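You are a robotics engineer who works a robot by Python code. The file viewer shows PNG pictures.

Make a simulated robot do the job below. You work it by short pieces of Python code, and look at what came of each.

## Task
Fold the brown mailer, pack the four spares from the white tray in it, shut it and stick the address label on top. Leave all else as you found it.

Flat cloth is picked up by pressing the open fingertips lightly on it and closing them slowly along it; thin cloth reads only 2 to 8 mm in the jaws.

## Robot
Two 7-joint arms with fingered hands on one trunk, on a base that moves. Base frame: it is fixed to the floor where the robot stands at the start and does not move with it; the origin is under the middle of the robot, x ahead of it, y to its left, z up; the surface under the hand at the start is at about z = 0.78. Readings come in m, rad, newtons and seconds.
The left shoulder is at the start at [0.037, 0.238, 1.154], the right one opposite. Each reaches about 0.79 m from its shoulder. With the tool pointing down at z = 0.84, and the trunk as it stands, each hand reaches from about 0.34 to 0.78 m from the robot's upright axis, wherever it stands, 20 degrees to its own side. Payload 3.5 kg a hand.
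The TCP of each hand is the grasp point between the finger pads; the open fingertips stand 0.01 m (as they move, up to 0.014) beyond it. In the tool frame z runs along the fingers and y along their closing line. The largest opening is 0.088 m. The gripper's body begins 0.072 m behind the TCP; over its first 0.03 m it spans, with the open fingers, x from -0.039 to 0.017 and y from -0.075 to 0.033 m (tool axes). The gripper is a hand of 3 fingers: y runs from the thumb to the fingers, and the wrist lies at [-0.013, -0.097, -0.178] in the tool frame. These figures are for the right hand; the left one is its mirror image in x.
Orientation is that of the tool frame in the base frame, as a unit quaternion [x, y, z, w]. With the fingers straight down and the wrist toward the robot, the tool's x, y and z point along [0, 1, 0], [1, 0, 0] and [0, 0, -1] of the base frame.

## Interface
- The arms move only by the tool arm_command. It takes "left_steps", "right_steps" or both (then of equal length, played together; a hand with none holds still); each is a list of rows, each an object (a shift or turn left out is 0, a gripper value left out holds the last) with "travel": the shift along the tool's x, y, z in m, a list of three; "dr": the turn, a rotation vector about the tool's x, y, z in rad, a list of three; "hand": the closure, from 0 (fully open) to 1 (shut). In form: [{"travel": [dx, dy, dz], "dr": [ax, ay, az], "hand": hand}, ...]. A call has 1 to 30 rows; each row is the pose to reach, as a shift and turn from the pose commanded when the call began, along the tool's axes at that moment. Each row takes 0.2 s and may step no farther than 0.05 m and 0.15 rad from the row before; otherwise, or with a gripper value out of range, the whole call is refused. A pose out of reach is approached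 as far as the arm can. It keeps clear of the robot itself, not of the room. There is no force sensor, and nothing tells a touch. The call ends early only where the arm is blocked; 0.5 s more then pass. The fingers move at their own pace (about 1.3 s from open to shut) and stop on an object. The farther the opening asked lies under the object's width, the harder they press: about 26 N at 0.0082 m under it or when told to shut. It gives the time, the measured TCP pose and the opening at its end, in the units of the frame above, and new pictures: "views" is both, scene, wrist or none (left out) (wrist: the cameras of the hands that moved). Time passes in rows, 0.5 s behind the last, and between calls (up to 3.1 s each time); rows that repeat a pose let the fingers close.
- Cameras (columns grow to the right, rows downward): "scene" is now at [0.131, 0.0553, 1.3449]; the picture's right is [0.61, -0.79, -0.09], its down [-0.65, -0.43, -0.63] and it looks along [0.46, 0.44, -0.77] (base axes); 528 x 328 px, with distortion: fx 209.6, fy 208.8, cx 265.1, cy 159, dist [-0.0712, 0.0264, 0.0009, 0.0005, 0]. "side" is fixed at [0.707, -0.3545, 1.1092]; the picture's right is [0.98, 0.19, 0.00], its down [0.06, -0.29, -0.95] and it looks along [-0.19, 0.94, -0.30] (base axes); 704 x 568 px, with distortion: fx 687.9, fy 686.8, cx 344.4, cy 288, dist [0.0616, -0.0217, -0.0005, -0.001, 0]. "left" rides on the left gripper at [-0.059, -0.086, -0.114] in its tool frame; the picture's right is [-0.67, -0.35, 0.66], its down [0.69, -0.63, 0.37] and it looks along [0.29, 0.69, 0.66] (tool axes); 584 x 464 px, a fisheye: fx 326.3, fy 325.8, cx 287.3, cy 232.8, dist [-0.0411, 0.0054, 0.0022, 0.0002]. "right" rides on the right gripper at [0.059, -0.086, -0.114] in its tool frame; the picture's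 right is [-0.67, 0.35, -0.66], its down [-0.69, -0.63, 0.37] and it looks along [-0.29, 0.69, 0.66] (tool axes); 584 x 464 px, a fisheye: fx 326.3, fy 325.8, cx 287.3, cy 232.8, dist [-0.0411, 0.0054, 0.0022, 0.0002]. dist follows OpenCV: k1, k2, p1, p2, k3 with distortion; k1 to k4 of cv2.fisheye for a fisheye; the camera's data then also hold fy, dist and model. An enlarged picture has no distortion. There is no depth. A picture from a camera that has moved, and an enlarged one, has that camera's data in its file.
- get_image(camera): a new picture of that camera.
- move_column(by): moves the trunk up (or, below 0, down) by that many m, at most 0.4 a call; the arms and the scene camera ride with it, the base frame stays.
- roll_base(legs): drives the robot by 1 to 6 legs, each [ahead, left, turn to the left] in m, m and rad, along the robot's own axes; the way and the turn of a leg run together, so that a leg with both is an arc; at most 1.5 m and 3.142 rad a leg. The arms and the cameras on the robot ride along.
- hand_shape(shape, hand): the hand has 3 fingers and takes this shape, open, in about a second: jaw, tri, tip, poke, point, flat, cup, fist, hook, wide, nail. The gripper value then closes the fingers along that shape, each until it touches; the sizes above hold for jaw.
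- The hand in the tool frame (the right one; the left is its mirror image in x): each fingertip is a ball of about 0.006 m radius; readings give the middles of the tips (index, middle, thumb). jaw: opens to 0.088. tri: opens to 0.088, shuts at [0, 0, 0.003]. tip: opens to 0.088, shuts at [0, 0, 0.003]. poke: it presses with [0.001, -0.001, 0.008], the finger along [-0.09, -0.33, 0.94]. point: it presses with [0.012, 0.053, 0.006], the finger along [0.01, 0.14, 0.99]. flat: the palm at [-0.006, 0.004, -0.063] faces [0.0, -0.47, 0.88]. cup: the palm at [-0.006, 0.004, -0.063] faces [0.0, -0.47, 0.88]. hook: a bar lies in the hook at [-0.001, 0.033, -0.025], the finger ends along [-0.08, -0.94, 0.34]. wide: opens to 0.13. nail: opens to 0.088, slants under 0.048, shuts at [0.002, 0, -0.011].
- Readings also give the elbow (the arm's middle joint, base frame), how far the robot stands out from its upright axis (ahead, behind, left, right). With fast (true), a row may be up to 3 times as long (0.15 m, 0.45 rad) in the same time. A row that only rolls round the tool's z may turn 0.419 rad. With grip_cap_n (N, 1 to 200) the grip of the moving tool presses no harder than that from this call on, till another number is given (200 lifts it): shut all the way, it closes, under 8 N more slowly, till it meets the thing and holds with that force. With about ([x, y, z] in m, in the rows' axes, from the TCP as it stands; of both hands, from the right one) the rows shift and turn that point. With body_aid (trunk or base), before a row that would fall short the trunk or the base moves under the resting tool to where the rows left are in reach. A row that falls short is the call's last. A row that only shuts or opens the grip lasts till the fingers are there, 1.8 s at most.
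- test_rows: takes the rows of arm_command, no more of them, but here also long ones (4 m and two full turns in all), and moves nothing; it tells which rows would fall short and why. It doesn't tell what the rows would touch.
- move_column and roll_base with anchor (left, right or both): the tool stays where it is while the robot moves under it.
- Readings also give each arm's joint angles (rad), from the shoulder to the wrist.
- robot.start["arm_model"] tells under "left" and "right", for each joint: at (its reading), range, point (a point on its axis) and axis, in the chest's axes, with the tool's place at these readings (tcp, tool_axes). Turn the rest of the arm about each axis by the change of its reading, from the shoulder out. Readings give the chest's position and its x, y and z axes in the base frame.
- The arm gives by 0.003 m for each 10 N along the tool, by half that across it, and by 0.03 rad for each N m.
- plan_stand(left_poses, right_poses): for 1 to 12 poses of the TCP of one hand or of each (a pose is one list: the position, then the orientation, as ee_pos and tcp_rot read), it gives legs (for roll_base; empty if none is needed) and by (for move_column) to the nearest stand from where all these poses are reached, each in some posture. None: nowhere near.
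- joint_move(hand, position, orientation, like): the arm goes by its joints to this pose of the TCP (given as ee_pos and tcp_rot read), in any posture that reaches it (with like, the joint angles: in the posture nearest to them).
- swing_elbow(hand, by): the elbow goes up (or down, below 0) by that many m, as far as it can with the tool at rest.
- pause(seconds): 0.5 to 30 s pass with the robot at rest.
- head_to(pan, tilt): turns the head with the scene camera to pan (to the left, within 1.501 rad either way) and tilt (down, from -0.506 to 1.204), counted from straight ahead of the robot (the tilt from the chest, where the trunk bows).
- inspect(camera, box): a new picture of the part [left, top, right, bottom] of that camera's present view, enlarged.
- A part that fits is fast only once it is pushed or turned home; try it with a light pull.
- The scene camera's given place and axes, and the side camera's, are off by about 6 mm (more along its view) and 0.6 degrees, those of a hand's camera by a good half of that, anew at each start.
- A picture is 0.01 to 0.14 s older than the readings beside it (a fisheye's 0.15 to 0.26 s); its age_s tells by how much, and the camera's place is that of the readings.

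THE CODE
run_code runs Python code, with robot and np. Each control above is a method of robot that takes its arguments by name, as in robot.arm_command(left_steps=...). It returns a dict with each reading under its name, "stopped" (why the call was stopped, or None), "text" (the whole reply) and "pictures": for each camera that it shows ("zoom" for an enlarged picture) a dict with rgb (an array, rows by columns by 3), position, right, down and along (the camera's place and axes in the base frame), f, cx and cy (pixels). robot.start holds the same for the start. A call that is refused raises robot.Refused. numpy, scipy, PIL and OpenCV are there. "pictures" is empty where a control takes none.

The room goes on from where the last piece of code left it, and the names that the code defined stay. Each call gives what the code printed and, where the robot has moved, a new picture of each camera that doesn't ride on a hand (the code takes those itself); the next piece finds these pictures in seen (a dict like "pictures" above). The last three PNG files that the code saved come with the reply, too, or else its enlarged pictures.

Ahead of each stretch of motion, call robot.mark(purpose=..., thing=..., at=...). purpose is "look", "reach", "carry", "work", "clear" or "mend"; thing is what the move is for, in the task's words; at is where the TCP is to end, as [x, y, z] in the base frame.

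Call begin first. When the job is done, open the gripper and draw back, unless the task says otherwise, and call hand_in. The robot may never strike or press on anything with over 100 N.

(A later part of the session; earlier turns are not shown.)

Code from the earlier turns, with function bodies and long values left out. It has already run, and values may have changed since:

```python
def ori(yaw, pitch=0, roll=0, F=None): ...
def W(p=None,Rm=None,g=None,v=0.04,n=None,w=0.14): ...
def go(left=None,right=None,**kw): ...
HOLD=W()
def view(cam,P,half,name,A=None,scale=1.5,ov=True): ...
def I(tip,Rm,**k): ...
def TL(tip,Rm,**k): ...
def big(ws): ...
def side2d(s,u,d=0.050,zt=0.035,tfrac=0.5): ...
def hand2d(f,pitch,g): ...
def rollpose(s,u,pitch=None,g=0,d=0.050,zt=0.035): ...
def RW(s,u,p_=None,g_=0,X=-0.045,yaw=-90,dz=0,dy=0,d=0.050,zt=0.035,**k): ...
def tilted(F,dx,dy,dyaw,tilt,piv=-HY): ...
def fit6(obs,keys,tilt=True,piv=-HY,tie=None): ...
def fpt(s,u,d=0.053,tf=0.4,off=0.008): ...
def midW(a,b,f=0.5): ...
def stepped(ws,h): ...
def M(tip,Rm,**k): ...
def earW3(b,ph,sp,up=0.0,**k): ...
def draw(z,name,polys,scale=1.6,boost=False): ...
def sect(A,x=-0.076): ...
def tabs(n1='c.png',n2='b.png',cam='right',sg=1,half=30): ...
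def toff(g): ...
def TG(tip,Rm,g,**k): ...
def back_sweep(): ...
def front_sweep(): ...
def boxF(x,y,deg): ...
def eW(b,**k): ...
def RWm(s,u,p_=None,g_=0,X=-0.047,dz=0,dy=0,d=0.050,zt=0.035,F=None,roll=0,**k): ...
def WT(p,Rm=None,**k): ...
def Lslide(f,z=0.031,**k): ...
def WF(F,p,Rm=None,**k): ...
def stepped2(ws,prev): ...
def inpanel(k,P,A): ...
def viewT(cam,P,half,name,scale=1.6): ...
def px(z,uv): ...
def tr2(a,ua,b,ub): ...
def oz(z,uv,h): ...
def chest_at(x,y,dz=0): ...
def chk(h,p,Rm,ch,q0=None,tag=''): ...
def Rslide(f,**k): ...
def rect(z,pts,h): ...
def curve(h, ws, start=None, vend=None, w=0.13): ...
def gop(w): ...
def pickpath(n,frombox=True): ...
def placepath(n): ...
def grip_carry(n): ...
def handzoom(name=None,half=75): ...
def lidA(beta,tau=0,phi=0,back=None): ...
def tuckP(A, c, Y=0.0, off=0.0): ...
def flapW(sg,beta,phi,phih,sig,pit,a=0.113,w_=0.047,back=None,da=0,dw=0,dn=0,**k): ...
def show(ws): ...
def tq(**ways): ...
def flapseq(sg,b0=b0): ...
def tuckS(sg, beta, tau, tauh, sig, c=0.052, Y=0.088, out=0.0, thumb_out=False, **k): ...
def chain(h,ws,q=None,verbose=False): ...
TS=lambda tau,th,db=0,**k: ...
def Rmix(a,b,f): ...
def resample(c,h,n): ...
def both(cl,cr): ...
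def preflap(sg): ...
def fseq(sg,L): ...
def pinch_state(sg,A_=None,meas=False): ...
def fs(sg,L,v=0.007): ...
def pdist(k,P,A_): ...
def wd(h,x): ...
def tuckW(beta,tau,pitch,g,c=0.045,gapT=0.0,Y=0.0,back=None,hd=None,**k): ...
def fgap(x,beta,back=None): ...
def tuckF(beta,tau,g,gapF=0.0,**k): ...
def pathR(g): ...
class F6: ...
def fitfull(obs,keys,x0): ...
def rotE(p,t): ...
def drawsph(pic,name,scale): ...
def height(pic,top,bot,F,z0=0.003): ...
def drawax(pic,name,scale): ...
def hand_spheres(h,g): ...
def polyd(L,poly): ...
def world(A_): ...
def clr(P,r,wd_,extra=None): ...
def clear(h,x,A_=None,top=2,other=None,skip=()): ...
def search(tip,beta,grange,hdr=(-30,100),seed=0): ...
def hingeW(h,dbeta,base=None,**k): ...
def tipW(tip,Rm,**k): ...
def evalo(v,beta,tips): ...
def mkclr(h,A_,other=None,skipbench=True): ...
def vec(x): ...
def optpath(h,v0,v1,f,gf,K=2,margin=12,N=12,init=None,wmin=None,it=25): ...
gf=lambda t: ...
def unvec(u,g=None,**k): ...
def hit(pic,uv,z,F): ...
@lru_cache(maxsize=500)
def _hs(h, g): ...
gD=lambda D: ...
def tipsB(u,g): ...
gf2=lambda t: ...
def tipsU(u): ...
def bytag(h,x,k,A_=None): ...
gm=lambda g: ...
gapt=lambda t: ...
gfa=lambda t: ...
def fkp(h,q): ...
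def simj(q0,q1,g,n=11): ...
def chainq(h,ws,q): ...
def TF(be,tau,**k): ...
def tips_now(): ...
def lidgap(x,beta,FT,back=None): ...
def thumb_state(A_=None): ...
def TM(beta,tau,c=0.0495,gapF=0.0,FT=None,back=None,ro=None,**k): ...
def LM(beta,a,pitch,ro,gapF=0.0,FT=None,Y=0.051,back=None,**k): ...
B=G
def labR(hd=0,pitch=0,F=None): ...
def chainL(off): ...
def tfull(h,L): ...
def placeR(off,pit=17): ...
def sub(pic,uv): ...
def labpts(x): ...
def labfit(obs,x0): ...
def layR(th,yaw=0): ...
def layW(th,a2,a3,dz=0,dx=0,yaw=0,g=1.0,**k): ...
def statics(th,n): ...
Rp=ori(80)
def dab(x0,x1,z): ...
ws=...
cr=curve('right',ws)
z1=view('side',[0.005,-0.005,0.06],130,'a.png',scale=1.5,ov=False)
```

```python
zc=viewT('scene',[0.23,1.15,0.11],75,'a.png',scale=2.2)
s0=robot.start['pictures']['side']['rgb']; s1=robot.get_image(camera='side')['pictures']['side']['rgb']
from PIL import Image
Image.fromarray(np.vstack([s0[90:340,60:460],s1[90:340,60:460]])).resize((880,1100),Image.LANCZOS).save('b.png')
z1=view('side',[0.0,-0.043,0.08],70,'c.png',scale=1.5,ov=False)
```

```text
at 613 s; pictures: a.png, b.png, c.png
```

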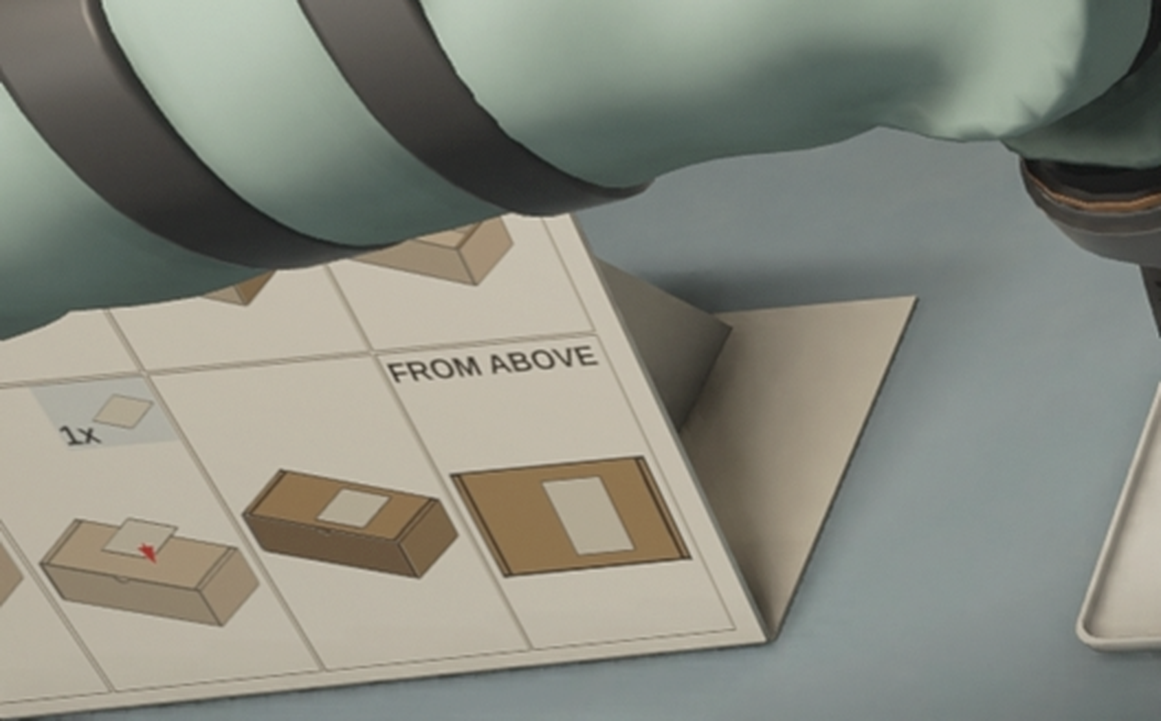

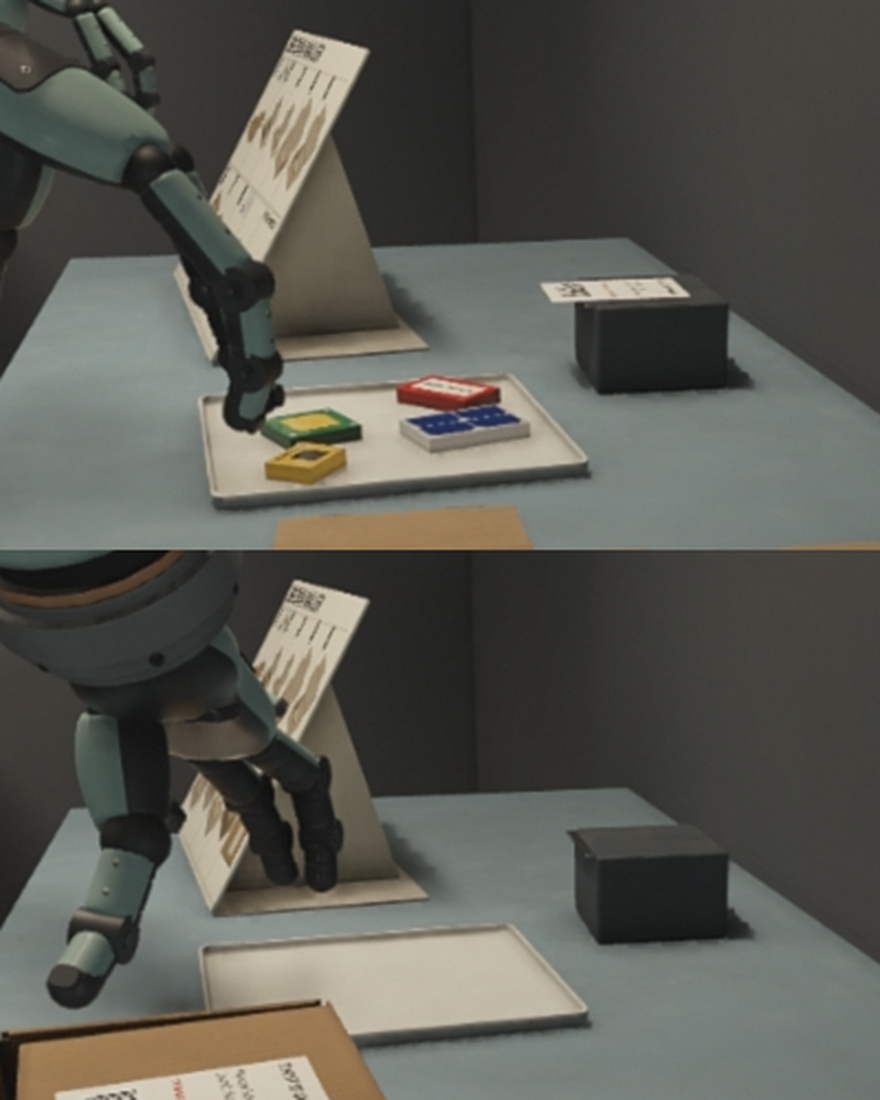

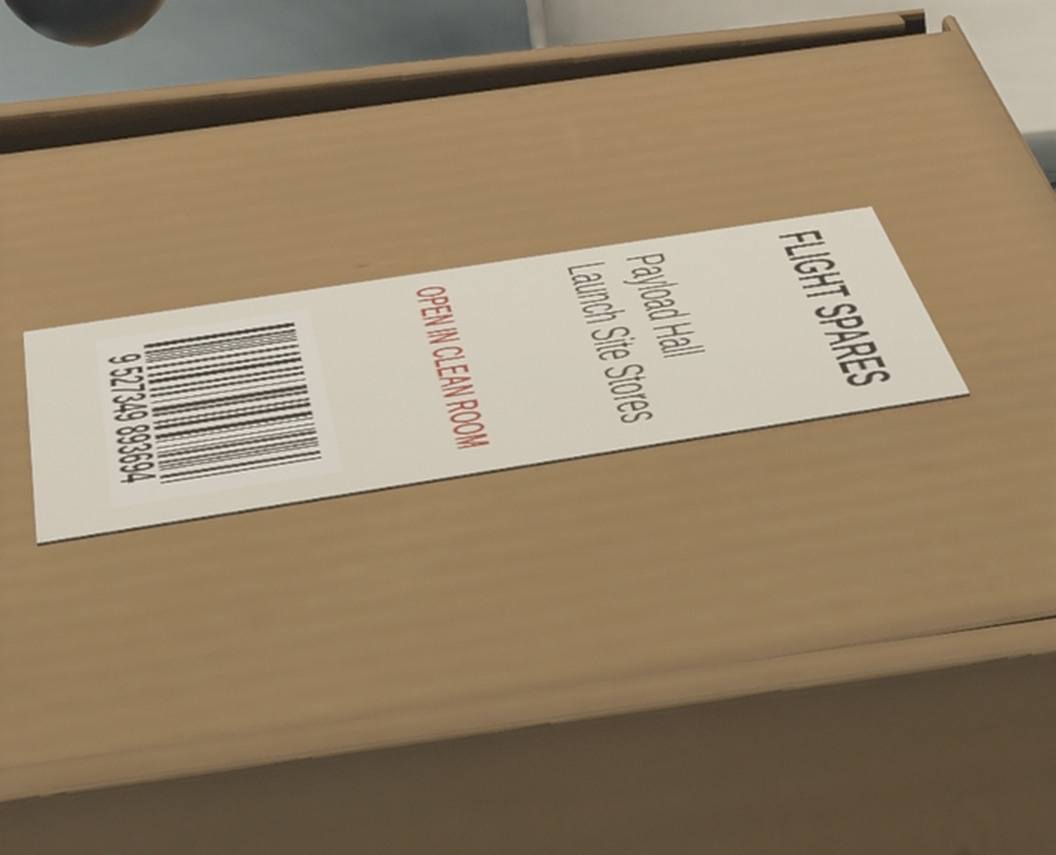

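Request:
hand_in()

```text
Handed in.
```

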